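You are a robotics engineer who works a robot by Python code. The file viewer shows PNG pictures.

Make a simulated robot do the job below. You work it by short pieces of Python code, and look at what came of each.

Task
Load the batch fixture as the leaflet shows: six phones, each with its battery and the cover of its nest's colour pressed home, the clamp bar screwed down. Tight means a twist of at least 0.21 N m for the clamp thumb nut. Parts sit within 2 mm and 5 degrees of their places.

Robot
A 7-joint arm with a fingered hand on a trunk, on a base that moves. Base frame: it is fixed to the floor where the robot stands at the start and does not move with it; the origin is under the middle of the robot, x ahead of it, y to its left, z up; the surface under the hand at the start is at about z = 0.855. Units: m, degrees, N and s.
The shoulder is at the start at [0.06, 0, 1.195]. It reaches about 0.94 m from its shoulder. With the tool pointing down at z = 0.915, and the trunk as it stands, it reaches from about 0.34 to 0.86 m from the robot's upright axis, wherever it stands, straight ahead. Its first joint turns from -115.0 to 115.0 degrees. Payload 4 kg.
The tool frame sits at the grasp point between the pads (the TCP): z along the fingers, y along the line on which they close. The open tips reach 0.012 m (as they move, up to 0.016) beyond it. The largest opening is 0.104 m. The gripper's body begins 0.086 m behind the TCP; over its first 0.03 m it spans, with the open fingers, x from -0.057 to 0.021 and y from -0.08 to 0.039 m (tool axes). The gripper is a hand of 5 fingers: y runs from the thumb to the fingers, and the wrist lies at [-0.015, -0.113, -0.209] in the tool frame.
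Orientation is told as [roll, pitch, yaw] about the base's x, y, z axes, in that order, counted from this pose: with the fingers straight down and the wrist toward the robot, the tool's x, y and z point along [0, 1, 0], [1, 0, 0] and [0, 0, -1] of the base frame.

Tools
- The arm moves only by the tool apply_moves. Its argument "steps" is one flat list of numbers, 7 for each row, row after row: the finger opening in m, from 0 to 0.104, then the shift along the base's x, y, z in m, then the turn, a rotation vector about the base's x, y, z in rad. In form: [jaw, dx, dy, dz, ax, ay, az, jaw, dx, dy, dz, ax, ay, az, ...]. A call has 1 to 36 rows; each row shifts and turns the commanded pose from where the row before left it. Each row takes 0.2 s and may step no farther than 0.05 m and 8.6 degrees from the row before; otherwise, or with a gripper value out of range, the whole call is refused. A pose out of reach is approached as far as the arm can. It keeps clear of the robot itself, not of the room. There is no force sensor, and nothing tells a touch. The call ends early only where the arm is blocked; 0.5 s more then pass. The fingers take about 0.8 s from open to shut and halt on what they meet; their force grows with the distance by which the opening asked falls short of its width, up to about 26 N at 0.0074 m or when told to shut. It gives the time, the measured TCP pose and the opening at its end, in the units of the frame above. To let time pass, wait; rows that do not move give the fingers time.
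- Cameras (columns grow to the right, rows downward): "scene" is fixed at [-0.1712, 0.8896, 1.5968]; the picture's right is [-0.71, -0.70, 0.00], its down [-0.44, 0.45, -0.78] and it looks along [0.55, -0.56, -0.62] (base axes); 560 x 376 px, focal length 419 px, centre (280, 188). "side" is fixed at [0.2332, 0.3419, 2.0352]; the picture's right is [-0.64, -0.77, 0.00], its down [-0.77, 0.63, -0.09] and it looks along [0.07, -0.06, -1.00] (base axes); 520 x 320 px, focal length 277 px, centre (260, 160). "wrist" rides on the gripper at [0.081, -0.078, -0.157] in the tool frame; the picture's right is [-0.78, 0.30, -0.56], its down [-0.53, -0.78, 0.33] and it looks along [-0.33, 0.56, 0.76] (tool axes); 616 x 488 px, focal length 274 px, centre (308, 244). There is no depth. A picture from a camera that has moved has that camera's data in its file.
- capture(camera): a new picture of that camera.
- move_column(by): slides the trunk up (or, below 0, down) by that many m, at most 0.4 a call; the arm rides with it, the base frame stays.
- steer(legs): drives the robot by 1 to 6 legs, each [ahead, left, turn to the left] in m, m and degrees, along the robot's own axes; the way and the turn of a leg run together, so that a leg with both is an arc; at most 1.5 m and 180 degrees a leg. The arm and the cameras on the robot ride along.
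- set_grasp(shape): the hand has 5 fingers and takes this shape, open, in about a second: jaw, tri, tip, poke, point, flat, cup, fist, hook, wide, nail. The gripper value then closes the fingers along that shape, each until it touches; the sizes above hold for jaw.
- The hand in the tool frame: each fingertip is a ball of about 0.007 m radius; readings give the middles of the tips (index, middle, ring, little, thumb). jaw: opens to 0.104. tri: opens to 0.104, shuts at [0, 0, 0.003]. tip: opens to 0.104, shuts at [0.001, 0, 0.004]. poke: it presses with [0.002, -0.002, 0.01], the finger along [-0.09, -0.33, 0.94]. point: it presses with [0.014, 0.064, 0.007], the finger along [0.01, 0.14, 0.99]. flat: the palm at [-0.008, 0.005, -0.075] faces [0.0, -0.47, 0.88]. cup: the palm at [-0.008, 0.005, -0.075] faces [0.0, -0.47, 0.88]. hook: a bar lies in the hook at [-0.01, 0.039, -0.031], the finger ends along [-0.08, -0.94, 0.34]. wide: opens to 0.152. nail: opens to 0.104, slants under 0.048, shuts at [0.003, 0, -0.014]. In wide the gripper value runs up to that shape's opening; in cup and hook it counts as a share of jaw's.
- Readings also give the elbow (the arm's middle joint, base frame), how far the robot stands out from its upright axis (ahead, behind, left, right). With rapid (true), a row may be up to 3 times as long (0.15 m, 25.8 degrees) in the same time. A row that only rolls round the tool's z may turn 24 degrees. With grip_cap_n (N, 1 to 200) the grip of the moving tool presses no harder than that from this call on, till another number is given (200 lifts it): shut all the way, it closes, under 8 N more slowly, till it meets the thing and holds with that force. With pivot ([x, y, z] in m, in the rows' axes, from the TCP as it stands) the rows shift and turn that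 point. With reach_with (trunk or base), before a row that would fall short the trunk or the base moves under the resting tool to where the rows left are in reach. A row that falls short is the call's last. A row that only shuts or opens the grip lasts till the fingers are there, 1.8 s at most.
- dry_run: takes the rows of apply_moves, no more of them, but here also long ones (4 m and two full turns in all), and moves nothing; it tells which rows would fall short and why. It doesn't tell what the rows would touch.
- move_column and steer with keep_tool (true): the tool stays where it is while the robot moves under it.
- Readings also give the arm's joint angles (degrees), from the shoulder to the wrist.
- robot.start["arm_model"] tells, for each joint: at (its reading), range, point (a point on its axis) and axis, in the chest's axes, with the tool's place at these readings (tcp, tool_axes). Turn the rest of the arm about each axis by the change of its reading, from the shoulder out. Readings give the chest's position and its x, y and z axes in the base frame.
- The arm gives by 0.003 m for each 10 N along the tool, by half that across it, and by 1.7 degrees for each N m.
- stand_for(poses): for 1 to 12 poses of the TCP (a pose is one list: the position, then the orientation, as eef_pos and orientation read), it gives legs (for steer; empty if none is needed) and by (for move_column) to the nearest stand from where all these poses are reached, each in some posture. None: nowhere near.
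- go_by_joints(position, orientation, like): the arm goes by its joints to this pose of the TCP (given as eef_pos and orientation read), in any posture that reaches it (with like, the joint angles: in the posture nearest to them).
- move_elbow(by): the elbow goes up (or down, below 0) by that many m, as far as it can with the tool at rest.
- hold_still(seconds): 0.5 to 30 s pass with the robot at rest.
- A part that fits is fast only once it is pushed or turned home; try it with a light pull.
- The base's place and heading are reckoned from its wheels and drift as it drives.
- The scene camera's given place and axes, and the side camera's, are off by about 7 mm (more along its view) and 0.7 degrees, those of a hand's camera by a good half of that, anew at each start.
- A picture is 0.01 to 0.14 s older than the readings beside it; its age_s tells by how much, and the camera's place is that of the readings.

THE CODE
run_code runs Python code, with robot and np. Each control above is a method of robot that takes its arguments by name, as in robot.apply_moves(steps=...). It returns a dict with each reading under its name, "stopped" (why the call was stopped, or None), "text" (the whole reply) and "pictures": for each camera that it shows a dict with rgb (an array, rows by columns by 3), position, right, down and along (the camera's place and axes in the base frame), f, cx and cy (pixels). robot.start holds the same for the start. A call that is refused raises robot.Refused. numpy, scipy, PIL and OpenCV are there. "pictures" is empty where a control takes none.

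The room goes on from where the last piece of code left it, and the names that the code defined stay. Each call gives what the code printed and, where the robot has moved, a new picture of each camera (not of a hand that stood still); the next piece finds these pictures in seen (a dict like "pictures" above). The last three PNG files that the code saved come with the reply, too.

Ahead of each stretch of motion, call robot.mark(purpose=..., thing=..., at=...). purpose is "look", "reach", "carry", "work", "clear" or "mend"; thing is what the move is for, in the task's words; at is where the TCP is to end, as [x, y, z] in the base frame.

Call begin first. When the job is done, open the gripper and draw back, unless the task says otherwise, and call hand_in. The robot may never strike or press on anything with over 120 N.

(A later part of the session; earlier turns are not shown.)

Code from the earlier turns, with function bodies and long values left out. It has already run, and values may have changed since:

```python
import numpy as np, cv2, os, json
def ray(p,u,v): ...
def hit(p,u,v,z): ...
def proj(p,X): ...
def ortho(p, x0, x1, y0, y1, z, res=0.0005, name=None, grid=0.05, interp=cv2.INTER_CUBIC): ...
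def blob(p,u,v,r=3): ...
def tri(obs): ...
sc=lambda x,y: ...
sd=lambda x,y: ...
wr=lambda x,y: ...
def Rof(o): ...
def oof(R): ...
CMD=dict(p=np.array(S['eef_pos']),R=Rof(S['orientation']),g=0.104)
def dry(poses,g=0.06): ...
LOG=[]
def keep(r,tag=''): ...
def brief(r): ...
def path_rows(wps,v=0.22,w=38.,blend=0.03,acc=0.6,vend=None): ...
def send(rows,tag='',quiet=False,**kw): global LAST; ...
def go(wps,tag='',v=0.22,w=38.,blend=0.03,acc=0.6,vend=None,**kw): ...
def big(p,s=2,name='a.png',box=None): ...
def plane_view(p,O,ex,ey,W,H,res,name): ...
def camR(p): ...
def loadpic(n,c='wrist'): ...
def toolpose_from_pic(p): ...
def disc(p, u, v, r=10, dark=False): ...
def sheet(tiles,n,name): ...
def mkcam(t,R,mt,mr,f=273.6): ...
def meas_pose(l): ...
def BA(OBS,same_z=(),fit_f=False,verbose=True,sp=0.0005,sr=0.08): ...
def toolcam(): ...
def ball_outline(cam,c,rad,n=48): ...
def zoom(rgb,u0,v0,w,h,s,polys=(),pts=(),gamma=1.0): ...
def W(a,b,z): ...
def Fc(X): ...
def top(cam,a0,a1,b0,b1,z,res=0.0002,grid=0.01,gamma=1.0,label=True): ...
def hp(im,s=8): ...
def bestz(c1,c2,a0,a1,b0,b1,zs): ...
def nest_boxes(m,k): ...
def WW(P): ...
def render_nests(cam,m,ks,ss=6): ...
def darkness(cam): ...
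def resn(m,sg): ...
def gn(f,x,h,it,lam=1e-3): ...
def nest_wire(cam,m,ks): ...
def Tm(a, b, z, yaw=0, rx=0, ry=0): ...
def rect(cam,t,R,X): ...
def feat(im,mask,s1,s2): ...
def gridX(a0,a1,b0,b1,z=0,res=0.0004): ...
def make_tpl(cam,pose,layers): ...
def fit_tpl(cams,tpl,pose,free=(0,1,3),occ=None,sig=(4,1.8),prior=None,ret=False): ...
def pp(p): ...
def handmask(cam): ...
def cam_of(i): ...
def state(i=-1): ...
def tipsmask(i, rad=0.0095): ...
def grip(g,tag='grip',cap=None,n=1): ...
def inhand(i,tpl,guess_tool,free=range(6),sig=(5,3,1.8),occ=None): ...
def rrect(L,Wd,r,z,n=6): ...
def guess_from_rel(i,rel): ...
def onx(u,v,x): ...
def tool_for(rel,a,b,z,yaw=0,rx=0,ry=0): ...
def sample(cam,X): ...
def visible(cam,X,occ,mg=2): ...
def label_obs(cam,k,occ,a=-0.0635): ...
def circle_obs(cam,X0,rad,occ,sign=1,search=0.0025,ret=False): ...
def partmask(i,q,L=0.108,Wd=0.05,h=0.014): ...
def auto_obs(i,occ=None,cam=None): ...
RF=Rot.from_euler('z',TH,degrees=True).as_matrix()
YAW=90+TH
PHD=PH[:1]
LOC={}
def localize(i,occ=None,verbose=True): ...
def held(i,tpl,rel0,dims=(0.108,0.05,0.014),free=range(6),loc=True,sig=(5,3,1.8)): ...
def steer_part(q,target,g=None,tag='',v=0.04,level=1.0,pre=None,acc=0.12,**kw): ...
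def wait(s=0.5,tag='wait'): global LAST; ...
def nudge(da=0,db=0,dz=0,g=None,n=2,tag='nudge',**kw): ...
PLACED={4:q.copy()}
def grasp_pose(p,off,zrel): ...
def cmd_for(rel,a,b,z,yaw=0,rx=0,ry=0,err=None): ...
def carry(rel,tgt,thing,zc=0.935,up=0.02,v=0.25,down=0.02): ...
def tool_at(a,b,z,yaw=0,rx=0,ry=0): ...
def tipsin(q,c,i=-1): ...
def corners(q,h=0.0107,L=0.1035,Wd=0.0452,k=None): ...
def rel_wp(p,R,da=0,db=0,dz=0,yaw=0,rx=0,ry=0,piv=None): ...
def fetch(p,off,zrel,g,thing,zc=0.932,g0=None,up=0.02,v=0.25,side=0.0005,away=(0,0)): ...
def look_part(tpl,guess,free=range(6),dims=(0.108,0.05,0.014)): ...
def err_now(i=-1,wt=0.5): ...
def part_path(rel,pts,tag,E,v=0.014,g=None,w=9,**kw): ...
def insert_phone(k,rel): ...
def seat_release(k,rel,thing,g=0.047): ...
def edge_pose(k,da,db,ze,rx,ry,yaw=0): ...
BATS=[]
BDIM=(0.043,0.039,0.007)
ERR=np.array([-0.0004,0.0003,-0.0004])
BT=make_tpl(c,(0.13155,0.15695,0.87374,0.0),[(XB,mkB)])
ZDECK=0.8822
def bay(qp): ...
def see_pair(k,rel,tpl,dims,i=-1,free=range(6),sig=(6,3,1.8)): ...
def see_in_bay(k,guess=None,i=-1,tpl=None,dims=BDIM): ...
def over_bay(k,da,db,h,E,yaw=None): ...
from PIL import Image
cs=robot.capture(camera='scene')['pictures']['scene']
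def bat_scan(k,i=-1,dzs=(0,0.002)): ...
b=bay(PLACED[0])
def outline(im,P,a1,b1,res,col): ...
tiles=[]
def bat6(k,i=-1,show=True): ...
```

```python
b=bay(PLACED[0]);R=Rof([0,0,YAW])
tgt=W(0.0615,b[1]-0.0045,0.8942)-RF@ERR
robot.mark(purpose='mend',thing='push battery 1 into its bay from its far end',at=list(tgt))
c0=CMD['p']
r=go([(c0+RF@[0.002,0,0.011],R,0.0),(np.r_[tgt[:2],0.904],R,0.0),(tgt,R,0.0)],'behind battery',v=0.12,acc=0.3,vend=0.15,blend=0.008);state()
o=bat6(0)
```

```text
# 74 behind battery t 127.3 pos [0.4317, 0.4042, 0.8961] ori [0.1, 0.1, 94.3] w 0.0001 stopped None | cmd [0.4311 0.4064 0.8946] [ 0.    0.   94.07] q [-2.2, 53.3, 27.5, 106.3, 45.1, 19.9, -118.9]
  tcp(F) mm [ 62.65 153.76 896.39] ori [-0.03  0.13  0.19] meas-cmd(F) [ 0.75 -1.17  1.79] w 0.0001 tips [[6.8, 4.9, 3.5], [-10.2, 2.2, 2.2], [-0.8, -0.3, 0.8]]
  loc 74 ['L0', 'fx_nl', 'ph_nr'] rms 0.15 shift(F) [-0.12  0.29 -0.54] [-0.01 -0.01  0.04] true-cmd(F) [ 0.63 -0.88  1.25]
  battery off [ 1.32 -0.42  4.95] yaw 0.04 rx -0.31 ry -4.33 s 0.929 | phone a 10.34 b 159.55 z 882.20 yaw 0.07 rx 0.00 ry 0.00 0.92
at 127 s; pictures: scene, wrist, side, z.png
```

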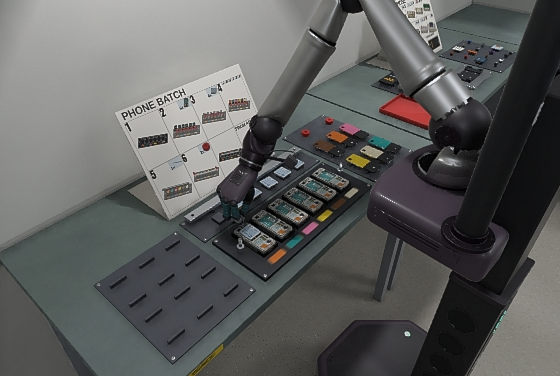

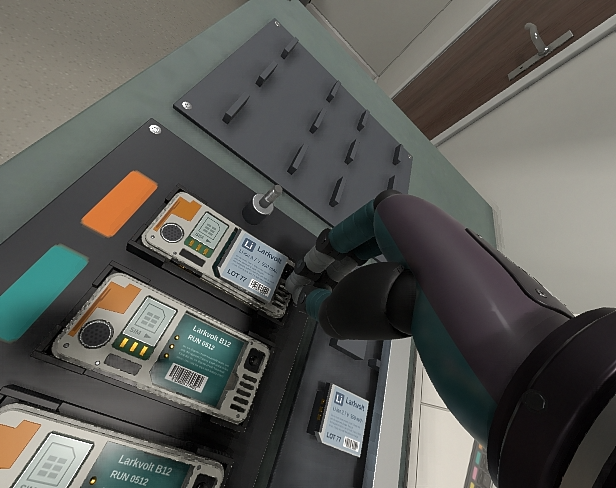

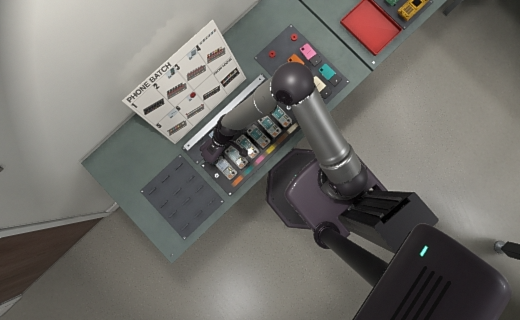

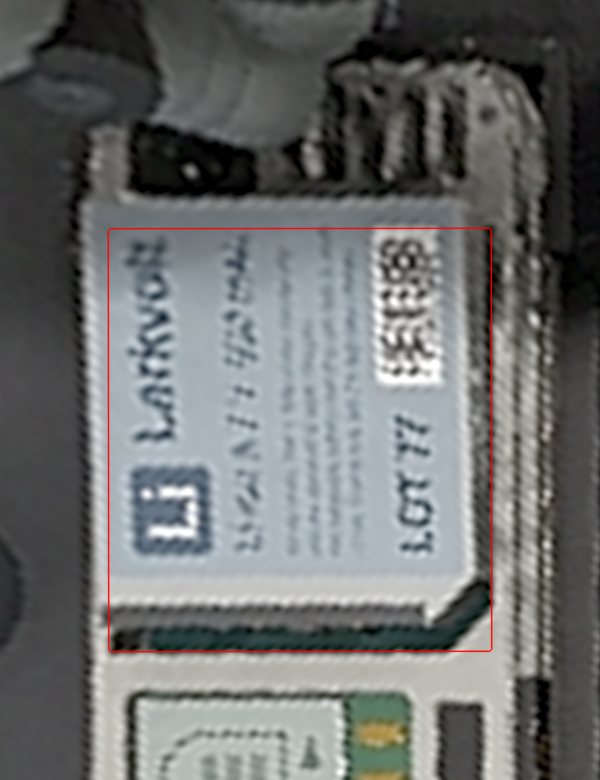

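```python
cc=LOC[74];u=proj(cc,W(0.04,0.1597,0.883))
Image.fromarray(zoom(cc['rgb'],u[0]-70,u[1]-60,140,110,9,gamma=0.7)).save('z.png')
acc=np.mean([robot.capture(camera='scene')['pictures']['scene']['rgb'].astype(float) for _ in range(8)],0).astype(np.uint8)
u=proj(cs,W(0.04,0.16,0.89))
Image.fromarray(zoom(acc,u[0]-35,u[1]-30,70,60,14,gamma=0.7)).save('s.png')
b=bay(PLACED[0])
for i in (65,74):
    for dz,ry in((0.003,-8),(0.005,-4),(0.0055,0)):
        q,s=fit_tpl(LOC[i],BT,np.r_[b[0]+0.001,b[1],ZDECK+dz,b[3],0,ry],free=range(6),occ=tipsmask(i),sig=(5,3,1.8));print(i,((q[:3]-b[:3])*1e3).round(2),q[3:].round(2),s)
q,s=fit_tpl([LOC[65],LOC[74]],BT,q,free=range(6),occ=[tipsmask(65),tipsmask(74)],sig=(3,1.8));print(((q[:3]-b[:3])*1e3).round(2),q[3:].round(2),s)
p0=PLACED[0].copy();qp,sp=fit_tpl(cc,PHD,p0,free=range(6),occ=tipsmask(74)|partmask(74,q,BDIM[0]+0.002,BDIM[1]+0.002,BDIM[2]));print(pp(qp),sp)
print(BDIM,[ (L['X'][L['mask']].min(0)*1e3,L['X'][L['mask']].max(0)*1e3) for L in BT])
```

```text
65 [ 1.07 -0.67  6.11] [ 0.84 -5.22 -6.22] 0.9245629
65 [ 1.16 -0.55  5.9 ] [ 0.88 -5.07 -6.5 ] 0.92434824
65 [ 1.11 -0.62  6.03] [ 0.87 -5.16 -6.39] 0.9245178
74 [ 1.4  -0.59  5.  ] [ 0.14 -0.38 -4.2 ] 0.9290719
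74 [ 1.39 -0.63  5.09] [ 0.11 -0.41 -4.16] 0.92899394
74 [ 1.43 -0.52  4.87] [ 0.12 -0.26 -4.33] 0.9290574
[ 1.54 -0.08  4.5 ] [ 0.35 -2.71 -5.69] 0.8891223
a 10.31 b 159.49 z 882.39 yaw 0.05 rx 0.25 ry -0.15 0.9562909
(0.043, 0.039, 0.007) [(array([-19.6, -17.7,   0. ]), array([20., 18.,  0.]))]
at 127 s; pictures: z.png, s.png
```

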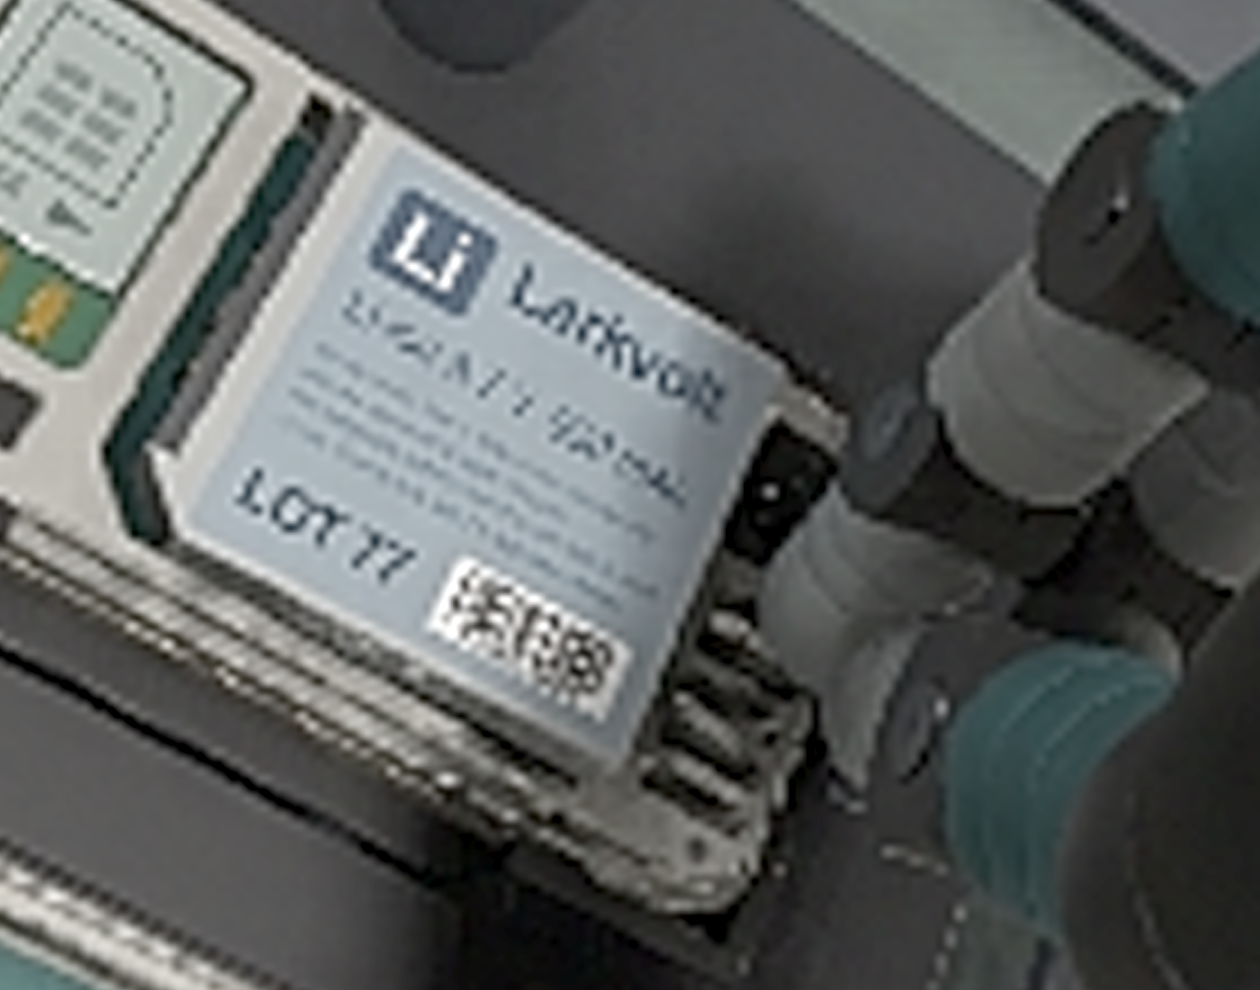

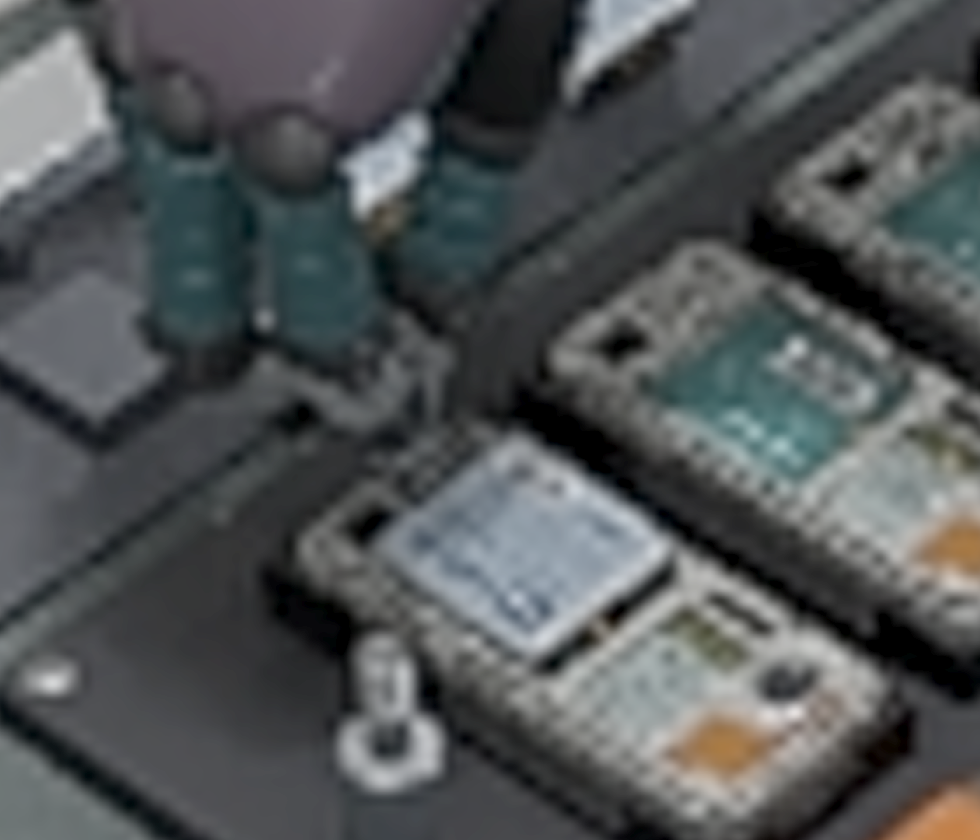

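```python
r=send([[0,*(RF@[-0.002,0.0005,-0.001]),0,0,0],[0,*(RF@[-0.002,0.0005,-0.001]),0,0,0]],'to battery end');state()
o=bat6(0)
```

```text
# 75 to battery end t 128.0 pos [0.4277, 0.4065, 0.8939] ori [0.1, 0.1, 94.3] w 0.0001 stopped None | cmd [0.4271 0.4071 0.8926] [ 0.    0.   94.07] q [-1.9, 53.7, 28.2, 106.8, 45.4, 19.0, -119.3]
  tcp(F) mm [ 58.31 155.31 894.27] ori [0.01 0.15 0.21] meas-cmd(F) [ 0.41 -0.62  1.67] w 0.0001 tips [[6.8, 4.9, 3.5], [-10.2, 2.2, 2.2], [-0.8, -0.3, 0.8]]
  loc 75 ['L0', 'fx_nl', 'ph_nr'] rms 0.14 shift(F) [ 0.34  0.49 -0.95] [-0.01 -0.02  0.05] true-cmd(F) [ 0.75 -0.14  0.72]
  battery off [ 1.19 -0.37  4.82] yaw 0.18 rx -0.41 ry -3.94 s 0.928 | phone a 10.31 b 159.59 z 882.20 yaw 0.09 rx 0.00 ry 0.00 0.93
at 128 s; pictures: scene, wrist, side, z.png
```

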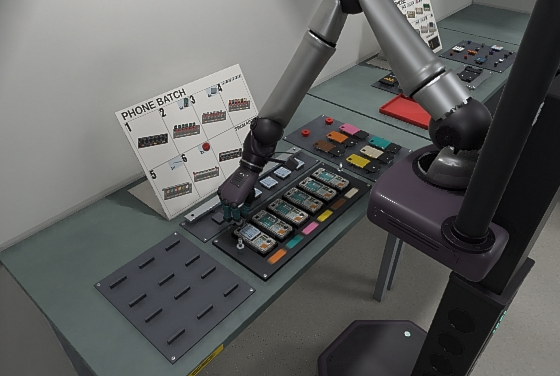

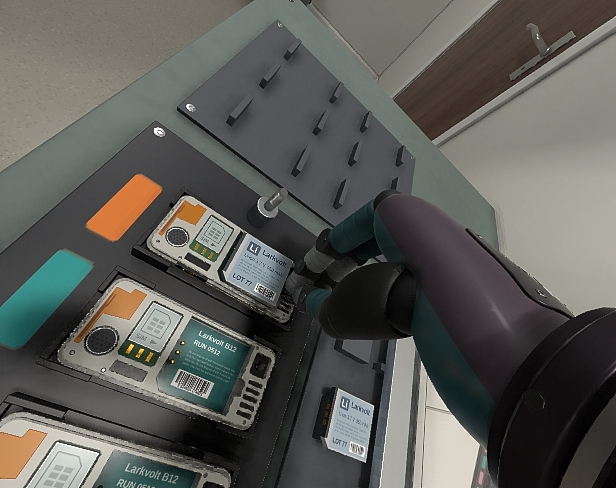

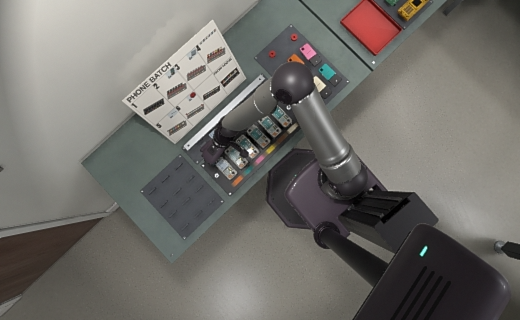

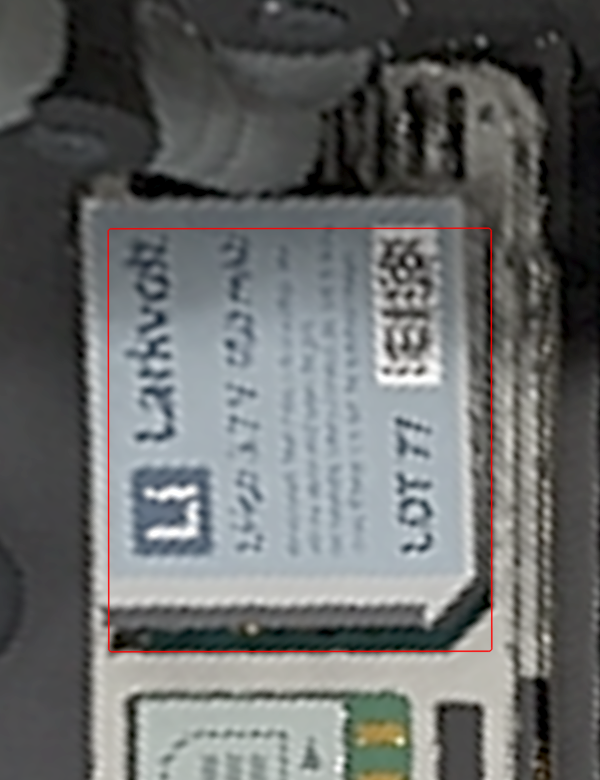

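```python
r=send([[0,*(RF@[-0.0005,0,-0.0015]),0,0,0],[0,*(RF@[-0.0015,0,0]),0,0,0],[0,*(RF@[-0.0015,0,0]),0,0,0]],'push battery end');state()
o=bat6(0)
```

```text
# 76 push battery end t 129.2 pos [0.4233, 0.4074, 0.8924] ori [0.1, 0.1, 94.3] w 0.0001 stopped None | cmd [0.4236 0.4068 0.8911] [ 0.    0.   94.07] q [-1.9, 53.8, 28.3, 107.4, 46.8, 18.4, -120.8]
  tcp(F) mm [ 54.9  156.13 892.34] ori [-0.    0.04  0.13] meas-cmd(F) [0.5  0.21 1.24] w 0.0001 tips [[6.8, 4.9, 3.5], [-10.2, 2.2, 2.2], [-0.8, -0.3, 0.8]]
  loc 76 ['L0', 'fx_nl', 'ph_nr'] rms 0.15 shift(F) [ 0.09  0.19 -0.22] [ 0.   -0.    0.07] true-cmd(F) [0.59 0.4  1.02]
  battery off [0.31 0.14 1.38] yaw 0.10 rx -0.14 ry 4.66 s 0.926 | phone a 9.99 b 159.57 z 882.20 yaw 0.05 rx 0.00 ry 0.00 0.97
at 129 s; pictures: scene, wrist, side, z.png
```

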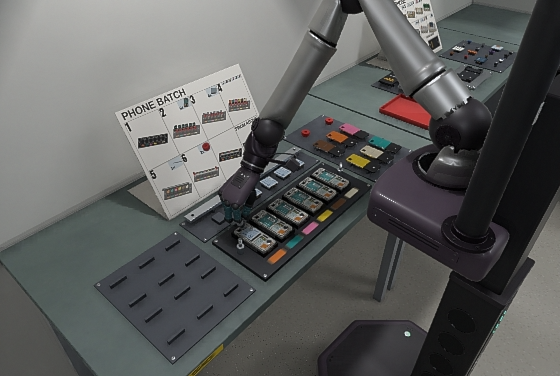

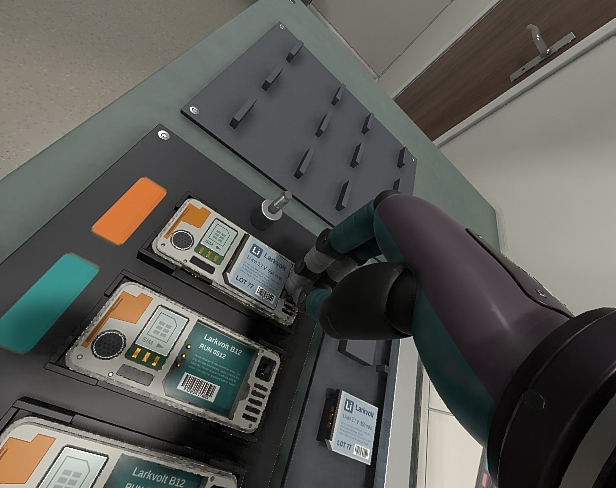

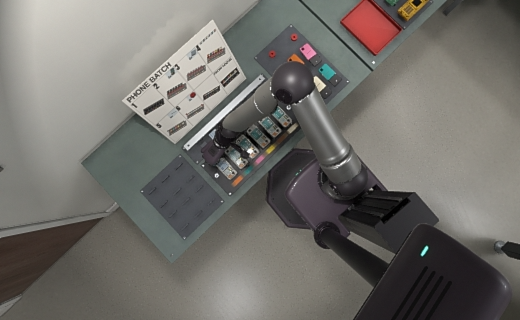

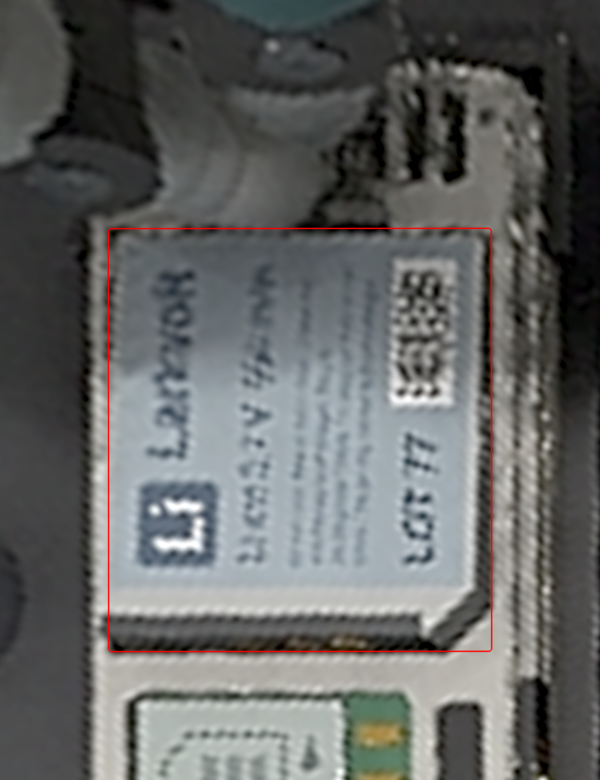

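```python
PLACED[0]=o[1];b=bay(PLACED[0]);R=Rof([0,0,YAW])
tgt=W(b[0]-0.002,b[1]-0.0035,0.8850)-RF@ERR
robot.mark(purpose='work',thing='press battery 1 home',at=list(tgt))
c0=CMD['p']
rows=path_rows([(c0+RF@[0.0,0,0.009],R,0.0),(np.r_[tgt[:2],0.902],R,0.0),(np.r_[tgt[:2],0.8955],R,0.0)],v=0.12,acc=0.3,vend=0.15,blend=0.005)
rows+=[[0,0,0,(tgt[2]-0.8955)/3,0,0,0]]*3
r=send(rows,'press battery');state()
o=bat6(0)
```

```text
# 77 press battery t 131.2 pos [0.3891, 0.4042, 0.8916] ori [0.1, -0.2, 94.3] w 0.0001 stopped None | cmd [0.3902 0.4043 0.8854] [ 0.    0.   94.07] q [1.9, 54.6, 34.1, 113.3, 48.1, 12.1, -123.8]
  tcp(F) mm [ 19.65 155.71 891.73] ori [ 0.07 -0.18  0.23] meas-cmd(F) [-1.29 -0.07  6.33] w 0.0001 tips [[8.3, 4.2, 3.4], [-10.2, 2.2, 2.2], [-1.2, 0.3, 1.7]]
  loc 77 ['L0', 'L1', 'fx_nl', 'ph_nr'] rms 0.16 shift(F) [0.29 0.72 0.1 ] [ 0. -0.  0.] true-cmd(F) [-1.    0.65  6.43]
  battery off [ 0.44  0.55 -1.01] yaw 0.45 rx 0.57 ry -1.49 s 0.907 | phone a 10.33 b 159.41 z 882.20 yaw -0.05 rx 0.00 ry 0.00 0.96
at 131 s; pictures: scene, wrist, side, z.png
```

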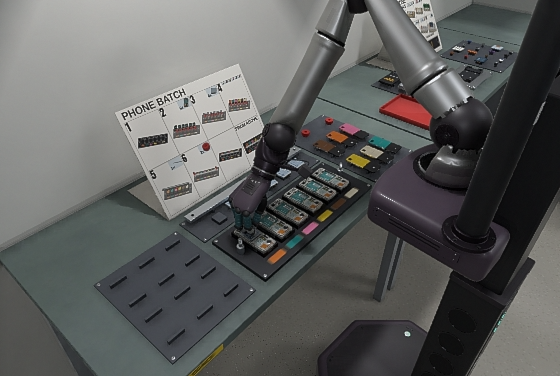

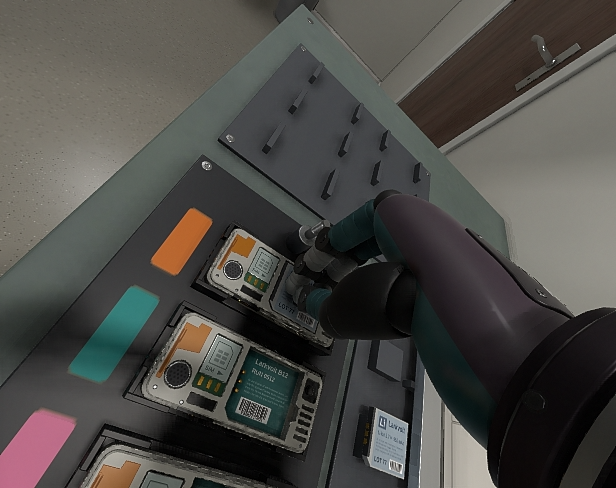

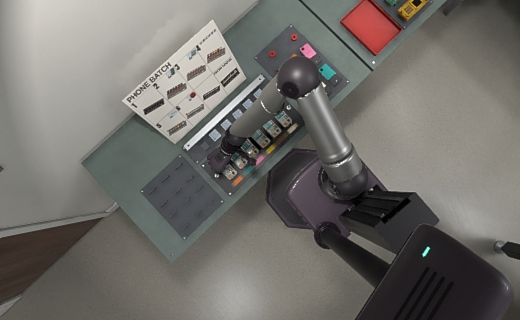

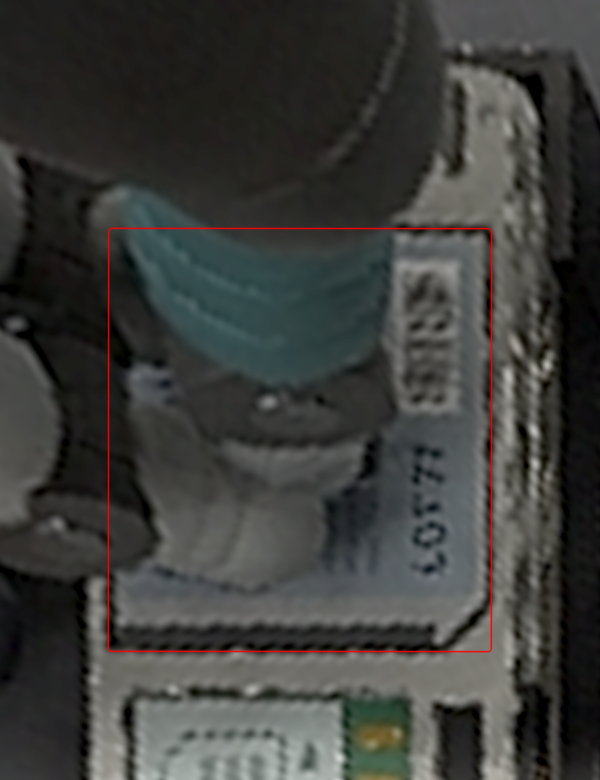

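```python
print([pp(np.r_[x,[0]*(6-len(x))]) for x in BATS])
def fetch_bat(k,off=0.004,**kw):
    p=np.r_[BATS[k][:4],2.0,0]
    r=fetch(p,off,0.0014,0.043,'battery %d'%(k+1),zc=0.92,side=0.0003,**kw)
    q,rel,c=look_part(BT,np.r_[BATS[k][:4],0,0],free=(0,1,2,3),dims=BDIM);return q,rel,c
q,rel,c=fetch_bat(1)
o=bat6(0)
```

```text
['a 131.94 b 157.62 z 873.30 yaw 0.09 rx 0.00 ry 0.00', 'a 140.51 b 98.00 z 873.30 yaw 0.05 rx 0.00 ry 0.00', 'a 137.45 b 32.03 z 873.30 yaw 0.02 rx 0.00 ry 0.00', 'a 136.00 b -33.80 z 873.30 yaw -5.35 rx 0.00 ry 0.00', 'a 137.15 b -95.97 z 873.30 yaw -0.06 rx 0.00 ry 0.00', 'a 137.17 b -159.87 z 873.30 yaw -0.08 rx 0.00 ry 0.00']
# 78 at battery 2 t 133.5 pos [0.5168, 0.355, 0.8745] ori [-0.1, -1.9, 94.3] w 0.0413 stopped None | cmd [0.518  0.3554 0.8751] [ 0.   -2.   94.12] q [2.0, 60.2, 21.4, 91.8, 39.6, 33.0, -120.1]
  tcp(F) mm [143.85  97.4  874.37] ori [-0.05 -1.9   0.21] meas-cmd(F) [-1.06 -0.55 -0.74] w 0.0413 tips [[8.5, 27.9, 4.2], [-9.2, 29.0, 4.1], [0.0, -29.8, 2.5]]
  loc 78 ['bt_nl', 'fx_fl', 'ph_fr'] rms 0.28 shift(F) [ 0.78 -0.2   0.55] [ 0.02 -0.02 -0.01] true-cmd(F) [-0.28 -0.74 -0.18]
  part a 139.99 b 97.39 z 873.77 yaw 0.08 rx 0.00 ry 0.00 score 0.95 rel [4.63 0.16 1.16]
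  tips in part frame [[-3.9, 27.8, -2.1], [13.8, 28.9, -2.0], [4.7, -29.9, -2.3]]
  loc 78 ['bt_nl', 'fx_fl', 'ph_fr'] rms 0.28 shift(F) [ 0.78 -0.2   0.55] [ 0.02 -0.02 -0.01] true-cmd(F) [-0.28 -0.74 -0.18]
  battery off [-0.2  -0.19  0.25] yaw 0.06 rx -0.15 ry -0.30 s 0.947 | phone a 10.07 b 159.44 z 882.20 yaw -0.01 rx 0.00 ry 0.00 0.85
at 133 s; pictures: scene, wrist, side, z.png
```

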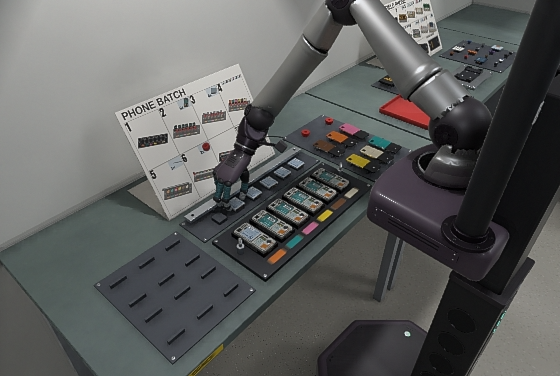

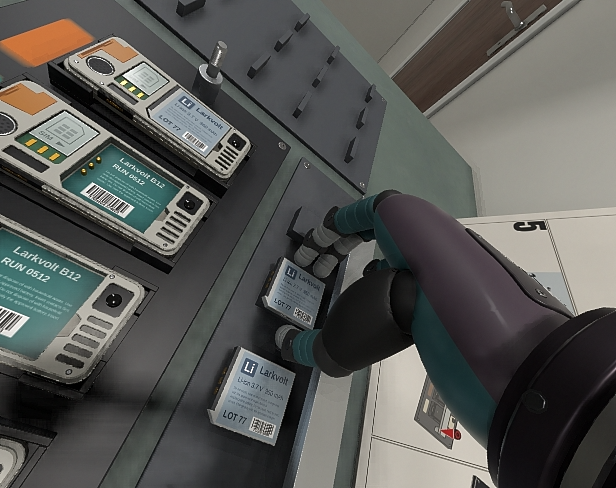

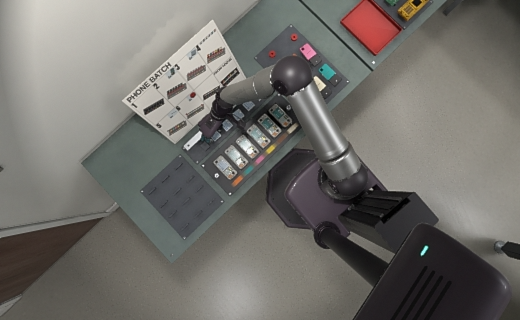

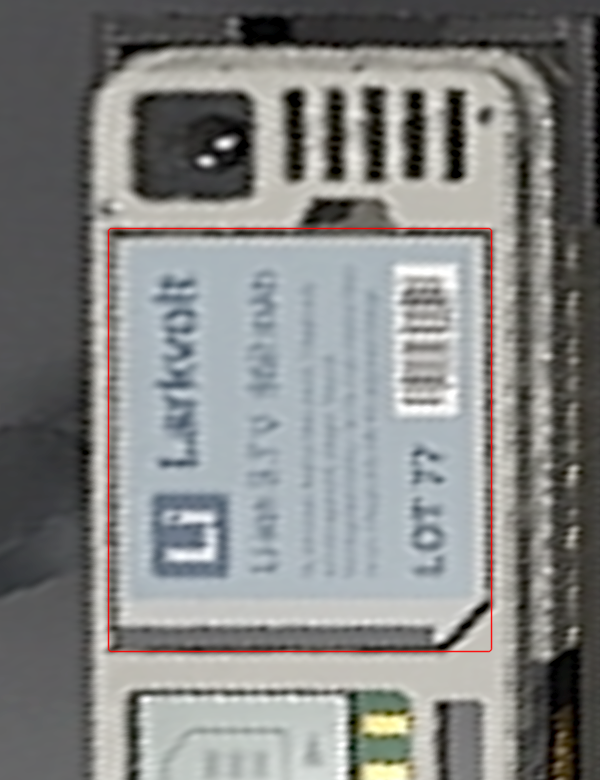

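```python
def take_bat(k,q,rel):
    grip(0.0,'grip battery',cap=10)
    q,rel,c=look_part(BT,q,free=(0,1,3),dims=BDIM)
    b=bay(PLACED[k])
    carry(rel,(b[0]-0.0002,b[1],0.8945,b[3],0,0),'battery %d'%(k+1),zc=0.910,up=0.015,down=0.008,v=0.15)
    q,rel,c,qp=see_pair(k,rel,BT,BDIM);PLACED[k]=qp;tipsin(q,c)
    print('  off bay',((q[:3]-bay(qp)[:3])*1e3).round(2),'yaw %.2f'%(q[3]-qp[3]));return q,rel,c,qp
q,rel,c,qp=take_bat(1,q,rel)
```

```text
# 79 grip battery t 134.7 pos [0.5166, 0.3551, 0.8744] ori [-0.1, -1.9, 94.3] w 0.0324 stopped None | cmd [0.518  0.3554 0.8751] [ 0.   -2.   94.12] q [2.1, 60.2, 21.5, 91.9, 39.7, 33.0, -120.1]
  tcp(F) mm [143.69  97.52 874.24] ori [-0.06 -1.9   0.2 ] meas-cmd(F) [-1.22 -0.43 -0.87] w 0.0324 tips [[7.6, 23.2, 4.1], [-8.7, 23.4, 3.7], [-0.3, -22.8, 2.6]]
  loc 79 ['bt_nl', 'fx_fl', 'ph_fr'] rms 0.24 shift(F) [ 0.86 -0.23  0.68] [ 0.02 -0.01 -0.01] true-cmd(F) [-0.36 -0.67 -0.19]
  part a 140.03 b 97.66 z 873.77 yaw 0.34 rx 0.00 ry 0.00 score 0.95 rel [4.52 0.35 1.16]
  tips in part frame [[-3.0, 22.9, -2.2], [13.3, 23.1, -1.8], [4.8, -23.1, -2.2]]
# 80 over battery 2 t 137.2 pos [0.4012, 0.3443, 0.8968] ori [-0.1, -1.9, 94.3] w 0.0324 stopped None | cmd [0.4017 0.3442 0.896 ] [-0.07 -1.92 94.05] q [11.8, 52.7, 32.6, 116.3, 47.8, 18.2, -131.7]
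  tcp(F) mm [ 27.29  95.3  896.39] ori [-0.06 -1.89  0.27] meas-cmd(F) [-0.82  0.27  0.34] w 0.0324 tips [[7.6, 23.2, 4.1], [-8.7, 23.4, 3.7], [-0.3, -22.8, 2.6]]
  loc 80 ['L0', 'L1', 'L2', 'fx_nl', 'ph_nr'] rms 0.11 shift(F) [-0.11  0.07  0.32] [0.01 0.01 0.02] true-cmd(F) [-0.94  0.34  0.66]
  part a 22.75 b 95.78 z 895.42 yaw 0.01 rx -0.47 ry -2.07 0.95 rel [4.43 0.4  1.31]
  phone a 10.90 b 95.69 z 882.10 yaw 0.13 rx 0.00 ry 0.00 0.95
  tips in part frame [[-3.4, 22.9, -1.7], [12.9, 23.2, -1.9], [4.8, -23.1, -2.4]]
  off bay [-0.7   0.06 13.32] yaw -0.13
at 137 s; pictures: scene, wrist, side
```

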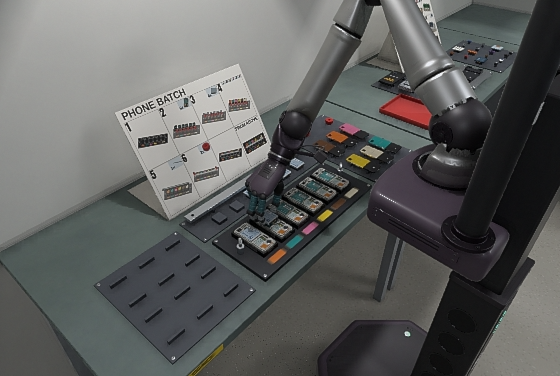

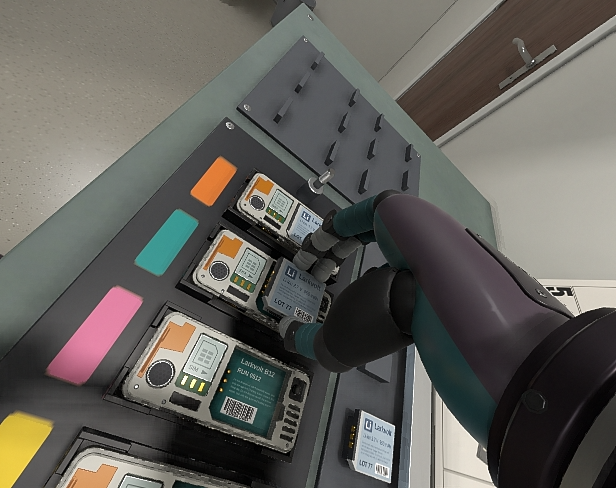

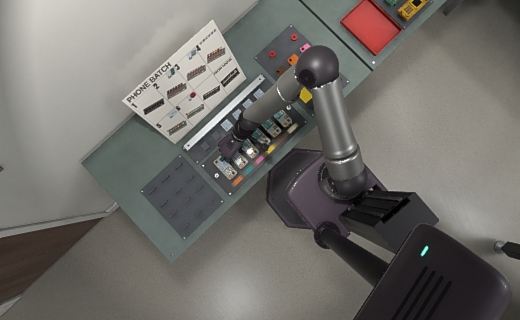

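```python
def lower_bat(k,q,rel,qp,h=7.8,aim=(0,0)):
    d=(q[:3]-bay(qp)[:3])*1e3
    nudge(aim[0]-d[0],aim[1]-d[1],h-d[2],n=2,tag='lower battery');state()
    q,rel,c,qp=see_pair(k,rel,BT,BDIM);tipsin(q,c)
    print('  off bay',((q[:3]-bay(qp)[:3])*1e3).round(2),'yaw %.2f'%(q[3]-qp[3]));return q,rel,c,qp
q,rel,c,qp=lower_bat(1,q,rel,qp)
```

```text
# 81 lower battery t 137.9 pos [0.4012, 0.3444, 0.8905] ori [-0.1, -1.9, 94.3] w 0.0324 stopped None | cmd [0.4024 0.3442 0.8905] [-0.07 -1.92 94.05] q [11.8, 53.9, 32.6, 115.7, 47.6, 17.8, -132.0]
  tcp(F) mm [ 28.65  95.39 890.43] ori [-0.09 -1.89  0.2 ] meas-cmd(F) [-0.16  0.42 -0.1 ] w 0.0324 tips [[7.6, 23.2, 4.1], [-8.7, 23.4, 3.7], [-0.3, -22.8, 2.6]]
  loc 81 ['L0', 'L1', 'L2', 'fx_nl', 'ph_nr'] rms 0.12 shift(F) [-0.25  0.55  1.14] [0.02 0.02 0.1 ] true-cmd(F) [-0.41  0.97  1.04]
  part a 24.13 b 96.58 z 889.88 yaw 0.15 rx -0.31 ry -2.11 0.95 rel [4.26 0.61 1.7 ]
  phone a 10.87 b 95.70 z 882.07 yaw 0.05 rx 0.00 ry 0.00 0.97
  tips in part frame [[-3.5, 22.7, -1.4], [12.9, 22.9, -1.6], [4.6, -23.3, -2.0]]
  off bay [0.72 0.87 7.81] yaw 0.10
at 138 s; pictures: scene, wrist, side
```

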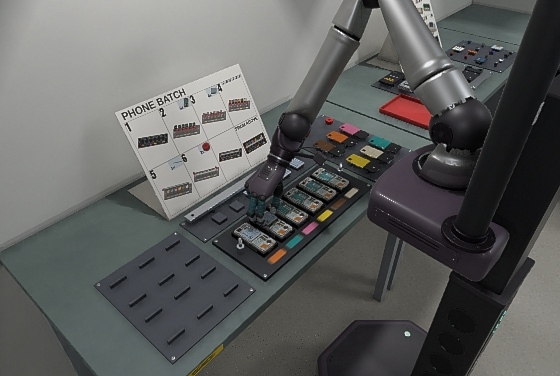

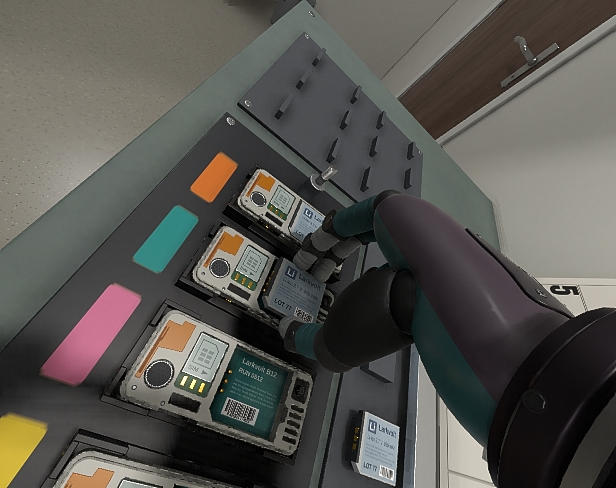

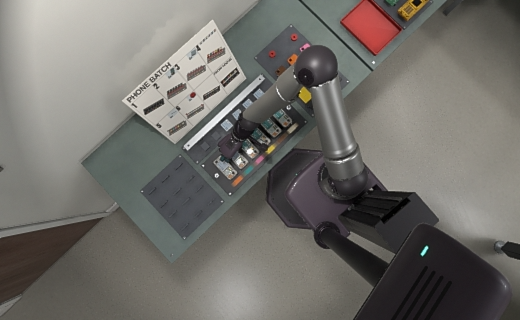

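```python
q,rel,c,qp=lower_bat(1,q,rel,qp,h=7.2,aim=(-0.1,0.1))
```

```text
# 82 lower battery t 138.7 pos [0.3996, 0.3432, 0.8908] ori [-0.1, -1.9, 94.3] w 0.0324 stopped None | cmd [0.4016 0.3434 0.8899] [-0.07 -1.92 94.05] q [12.1, 54.1, 32.8, 115.9, 47.6, 17.5, -132.3]
  tcp(F) mm [ 26.97  94.17 890.59] ori [-0.07 -1.92  0.23] meas-cmd(F) [-1.03 -0.03  0.68] w 0.0324 tips [[7.6, 23.2, 4.1], [-8.7, 23.4, 3.7], [-0.3, -22.8, 2.6]]
  loc 82 ['L0', 'L1', 'L2', 'fx_nl', 'ph_nr'] rms 0.09 shift(F) [ 0.48  0.36 -0.06] [ 0.01 -0.    0.01] true-cmd(F) [-0.54  0.34  0.62]
  part a 22.89 b 94.77 z 889.57 yaw -0.06 rx -0.58 ry -1.92 0.95 rel [4.56 0.22 0.97]
  phone a 10.89 b 95.56 z 882.30 yaw 0.04 rx 0.00 ry 0.00 0.96
  tips in part frame [[-3.2, 23.1, -2.0], [13.1, 23.4, -2.1], [4.9, -22.9, -2.8]]
  off bay [-0.55 -0.8   7.27] yaw -0.09
at 139 s; pictures: scene, wrist, side
```

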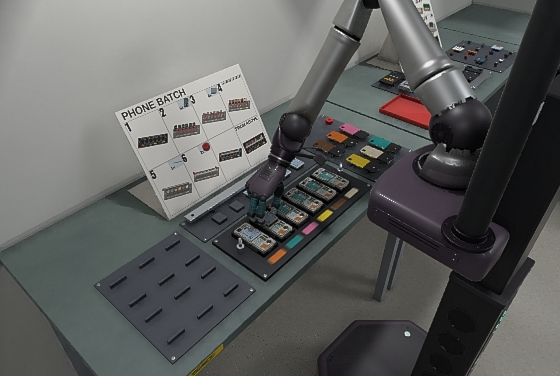

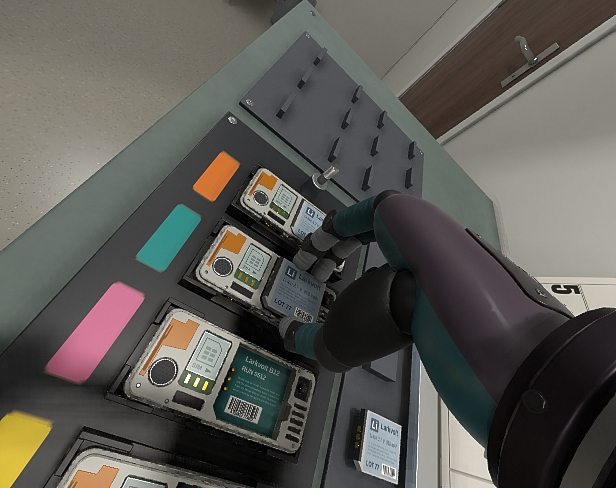

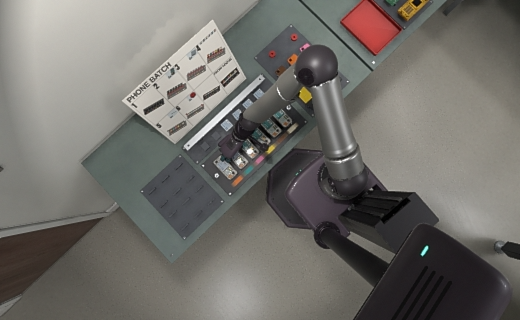

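```python
def bat_off(k,rel,relz=None):
    q,rel2,c,qp=see_pair(k,rel,BT,BDIM)
    t,R=Tm(*q);dz=0 if relz is None else (rel2[0][2]-relz)
    ray=(t-np.array(c['position']));ray/=-ray[2];t=t-ray*dz   # slide along the sight line to the known height in the grip
    d=(Fc(t+R@[0,0,-0.0053])-bay(qp)[:3])*1e3;print('  bottom off bay',d.round(2),'yaw %.2f'%(q[3]-qp[3]));return d,q,rel2,qp
nudge(0.1,0.35,0,n=1,tag='trim');state()
d,q,rel2,qp=bat_off(1,rel,0.00128)
if abs(d[0])<0.5 and abs(d[1])<0.55:
    robot.mark(purpose='clear',thing='battery 2',at=list(CMD['p']))
    grip(0.041,'release battery');o=bat6(1)
```

```text
# 83 trim t 138.9 pos [0.3995, 0.3431, 0.8908] ori [-0.1, -1.9, 94.3] w 0.0324 stopped None | cmd [0.4017 0.3437 0.8899] [-0.07 -1.92 94.05] q [12.2, 54.1, 32.8, 116.0, 47.6, 17.5, -132.3]
  tcp(F) mm [ 26.81  94.1  890.61] ori [-0.08 -1.92  0.23] meas-cmd(F) [-1.28 -0.45  0.69] w 0.0324 tips [[7.6, 23.2, 4.1], [-8.7, 23.4, 3.7], [-0.3, -22.8, 2.6]]
  loc 83 ['L0', 'L1', 'L2', 'fx_nl', 'ph_nr'] rms 0.12 shift(F) [ 0.41  0.42 -0.09] [0.02 0.   0.05] true-cmd(F) [-0.87 -0.03  0.6 ]
  part a 22.56 b 94.65 z 889.74 yaw 0.03 rx -0.56 ry -1.79 0.95 rel [4.66 0.12 0.77]
  phone a 10.84 b 95.60 z 882.34 yaw 0.09 rx 0.00 ry 0.00 0.96
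  bottom off bay [-0.41 -0.76  1.6 ] yaw -0.06
at 139 s; pictures: scene, wrist, side
```

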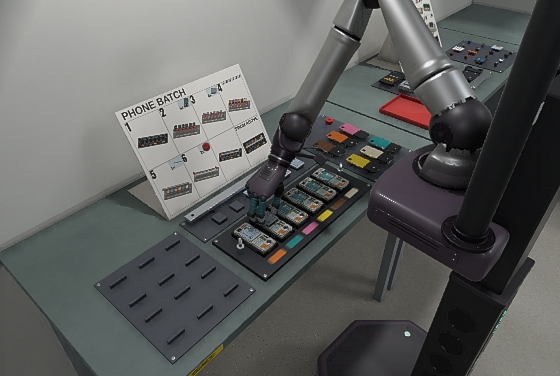

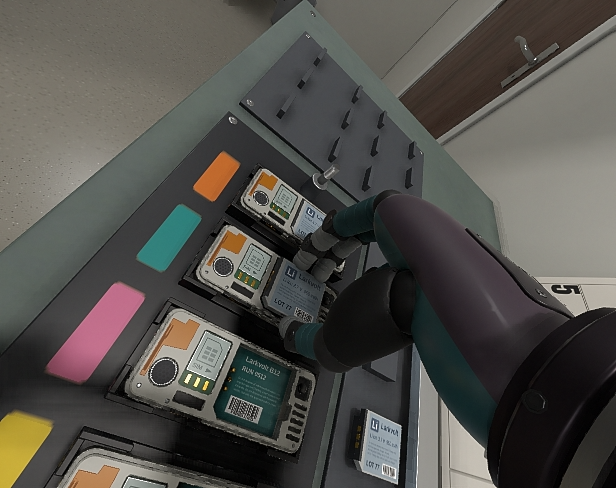

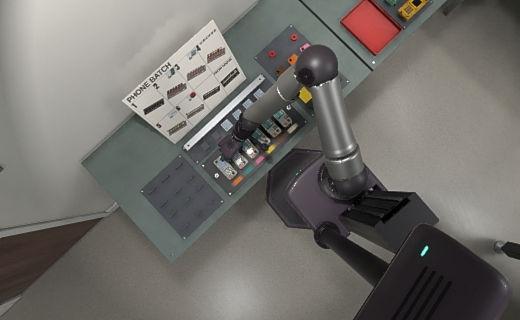

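```python
def snap(tag='snap'):
    p=robot.capture(camera='wrist')['pictures']['wrist'];l=dict(LOG[-1]);l['pic']=p;l['tag']=tag
    t,R=toolpose_from_pic(p);l['pos']=t;l['ori']=oof(R);LOG.append(l);return len(LOG)-1
snap();state()
d,q,rel2,qp=bat_off(1,rel,0.0011)
```

```text
tcp(F) mm [ 27.75  94.14 890.41] ori [-0.05 -1.94  0.23] meas-cmd(F) [-0.34 -0.41  0.49] w 0.0324 tips [[7.6, 23.2, 4.1], [-8.7, 23.4, 3.7], [-0.3, -22.8, 2.6]]
  loc 84 ['L0', 'L1', 'L2', 'fx_nl', 'ph_nr'] rms 0.12 shift(F) [-0.52  0.39  0.  ] [0.01 0.01 0.05] true-cmd(F) [-0.86 -0.03  0.5 ]
  part a 22.97 b 95.13 z 888.79 yaw 0.02 rx -0.26 ry -2.33 0.95 rel [4.26 0.57 1.64]
  phone a 10.86 b 95.68 z 882.13 yaw 0.11 rx 0.00 ry 0.00 0.97
  bottom off bay [-0.5  -0.89  1.9 ] yaw -0.08
at 139 s; pictures: none, as the robot has not moved
```

```python
nudge(0.3,0.5,0,n=2,tag='trim');state()
d,q,rel2,qp=bat_off(1,rel,0.0012)
if abs(d[0])<0.5 and abs(d[1])<0.55:
    robot.mark(purpose='clear',thing='battery 2',at=list(CMD['p']))
    grip(0.041,'release battery');o=bat6(1)
```

```text
# 85 trim t 139.5 pos [0.4, 0.3434, 0.8904] ori [-0.1, -1.9, 94.3] w 0.0324 stopped None | cmd [0.4019 0.3443 0.8899] [-0.07 -1.92 94.05] q [11.9, 54.0, 32.8, 115.9, 47.6, 17.5, -132.2]
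  tcp(F) mm [ 27.55  94.45 890.87] ori [-0.07 -1.93  0.21] meas-cmd(F) [-0.84 -0.6   0.95] w 0.0324 tips [[7.6, 23.2, 4.1], [-8.7, 23.4, 3.7], [-0.3, -22.8, 2.6]]
  loc 85 ['L0', 'L1', 'L2', 'fx_nl', 'ph_nr'] rms 0.10 shift(F) [-0.06  1.26 -0.13] [-0.01 -0.01  0.02] true-cmd(F) [-0.89  0.66  0.82]
  part a 23.01 b 96.00 z 889.62 yaw -0.19 rx -0.71 ry -2.20 0.95 rel [4.49 0.27 1.12]
  phone a 10.92 b 95.61 z 882.00 yaw -0.06 rx 0.00 ry 0.00 0.96
  bottom off bay [-0.22  0.38  2.24] yaw -0.13
# 86 release battery t 141.0 pos [0.4013, 0.3438, 0.8903] ori [-0.1, -1.9, 94.3] w 0.0399 stopped None | cmd [0.4019 0.3443 0.8899] [-0.07 -1.92 94.05] q [11.9, 54.1, 32.8, 115.7, 47.5, 17.6, -132.1]
  tcp(F) mm [ 28.21  95.44 890.07] ori [-0.08 -1.93  0.21] meas-cmd(F) [-0.18  0.39  0.15] w 0.0399 tips [[9.5, 26.7, 4.0], [-9.3, 26.6, 4.3], [-0.5, -27.4, 3.2]]
  loc 86 ['L0', 'L1', 'L2', 'fx_nl', 'ph_nr'] rms 0.07 shift(F) [-0.08  0.34  0.43] [0.02 0.01 0.04] true-cmd(F) [-0.26  0.73  0.58]
  battery off [ 0.38 -0.13  1.9 ] yaw -0.22 rx -0.09 ry 4.43 s 0.945 | phone a 10.89 b 95.54 z 882.20 yaw -0.01 rx 0.00 ry 0.00 0.98
at 141 s; pictures: scene, wrist, side, z.png
```

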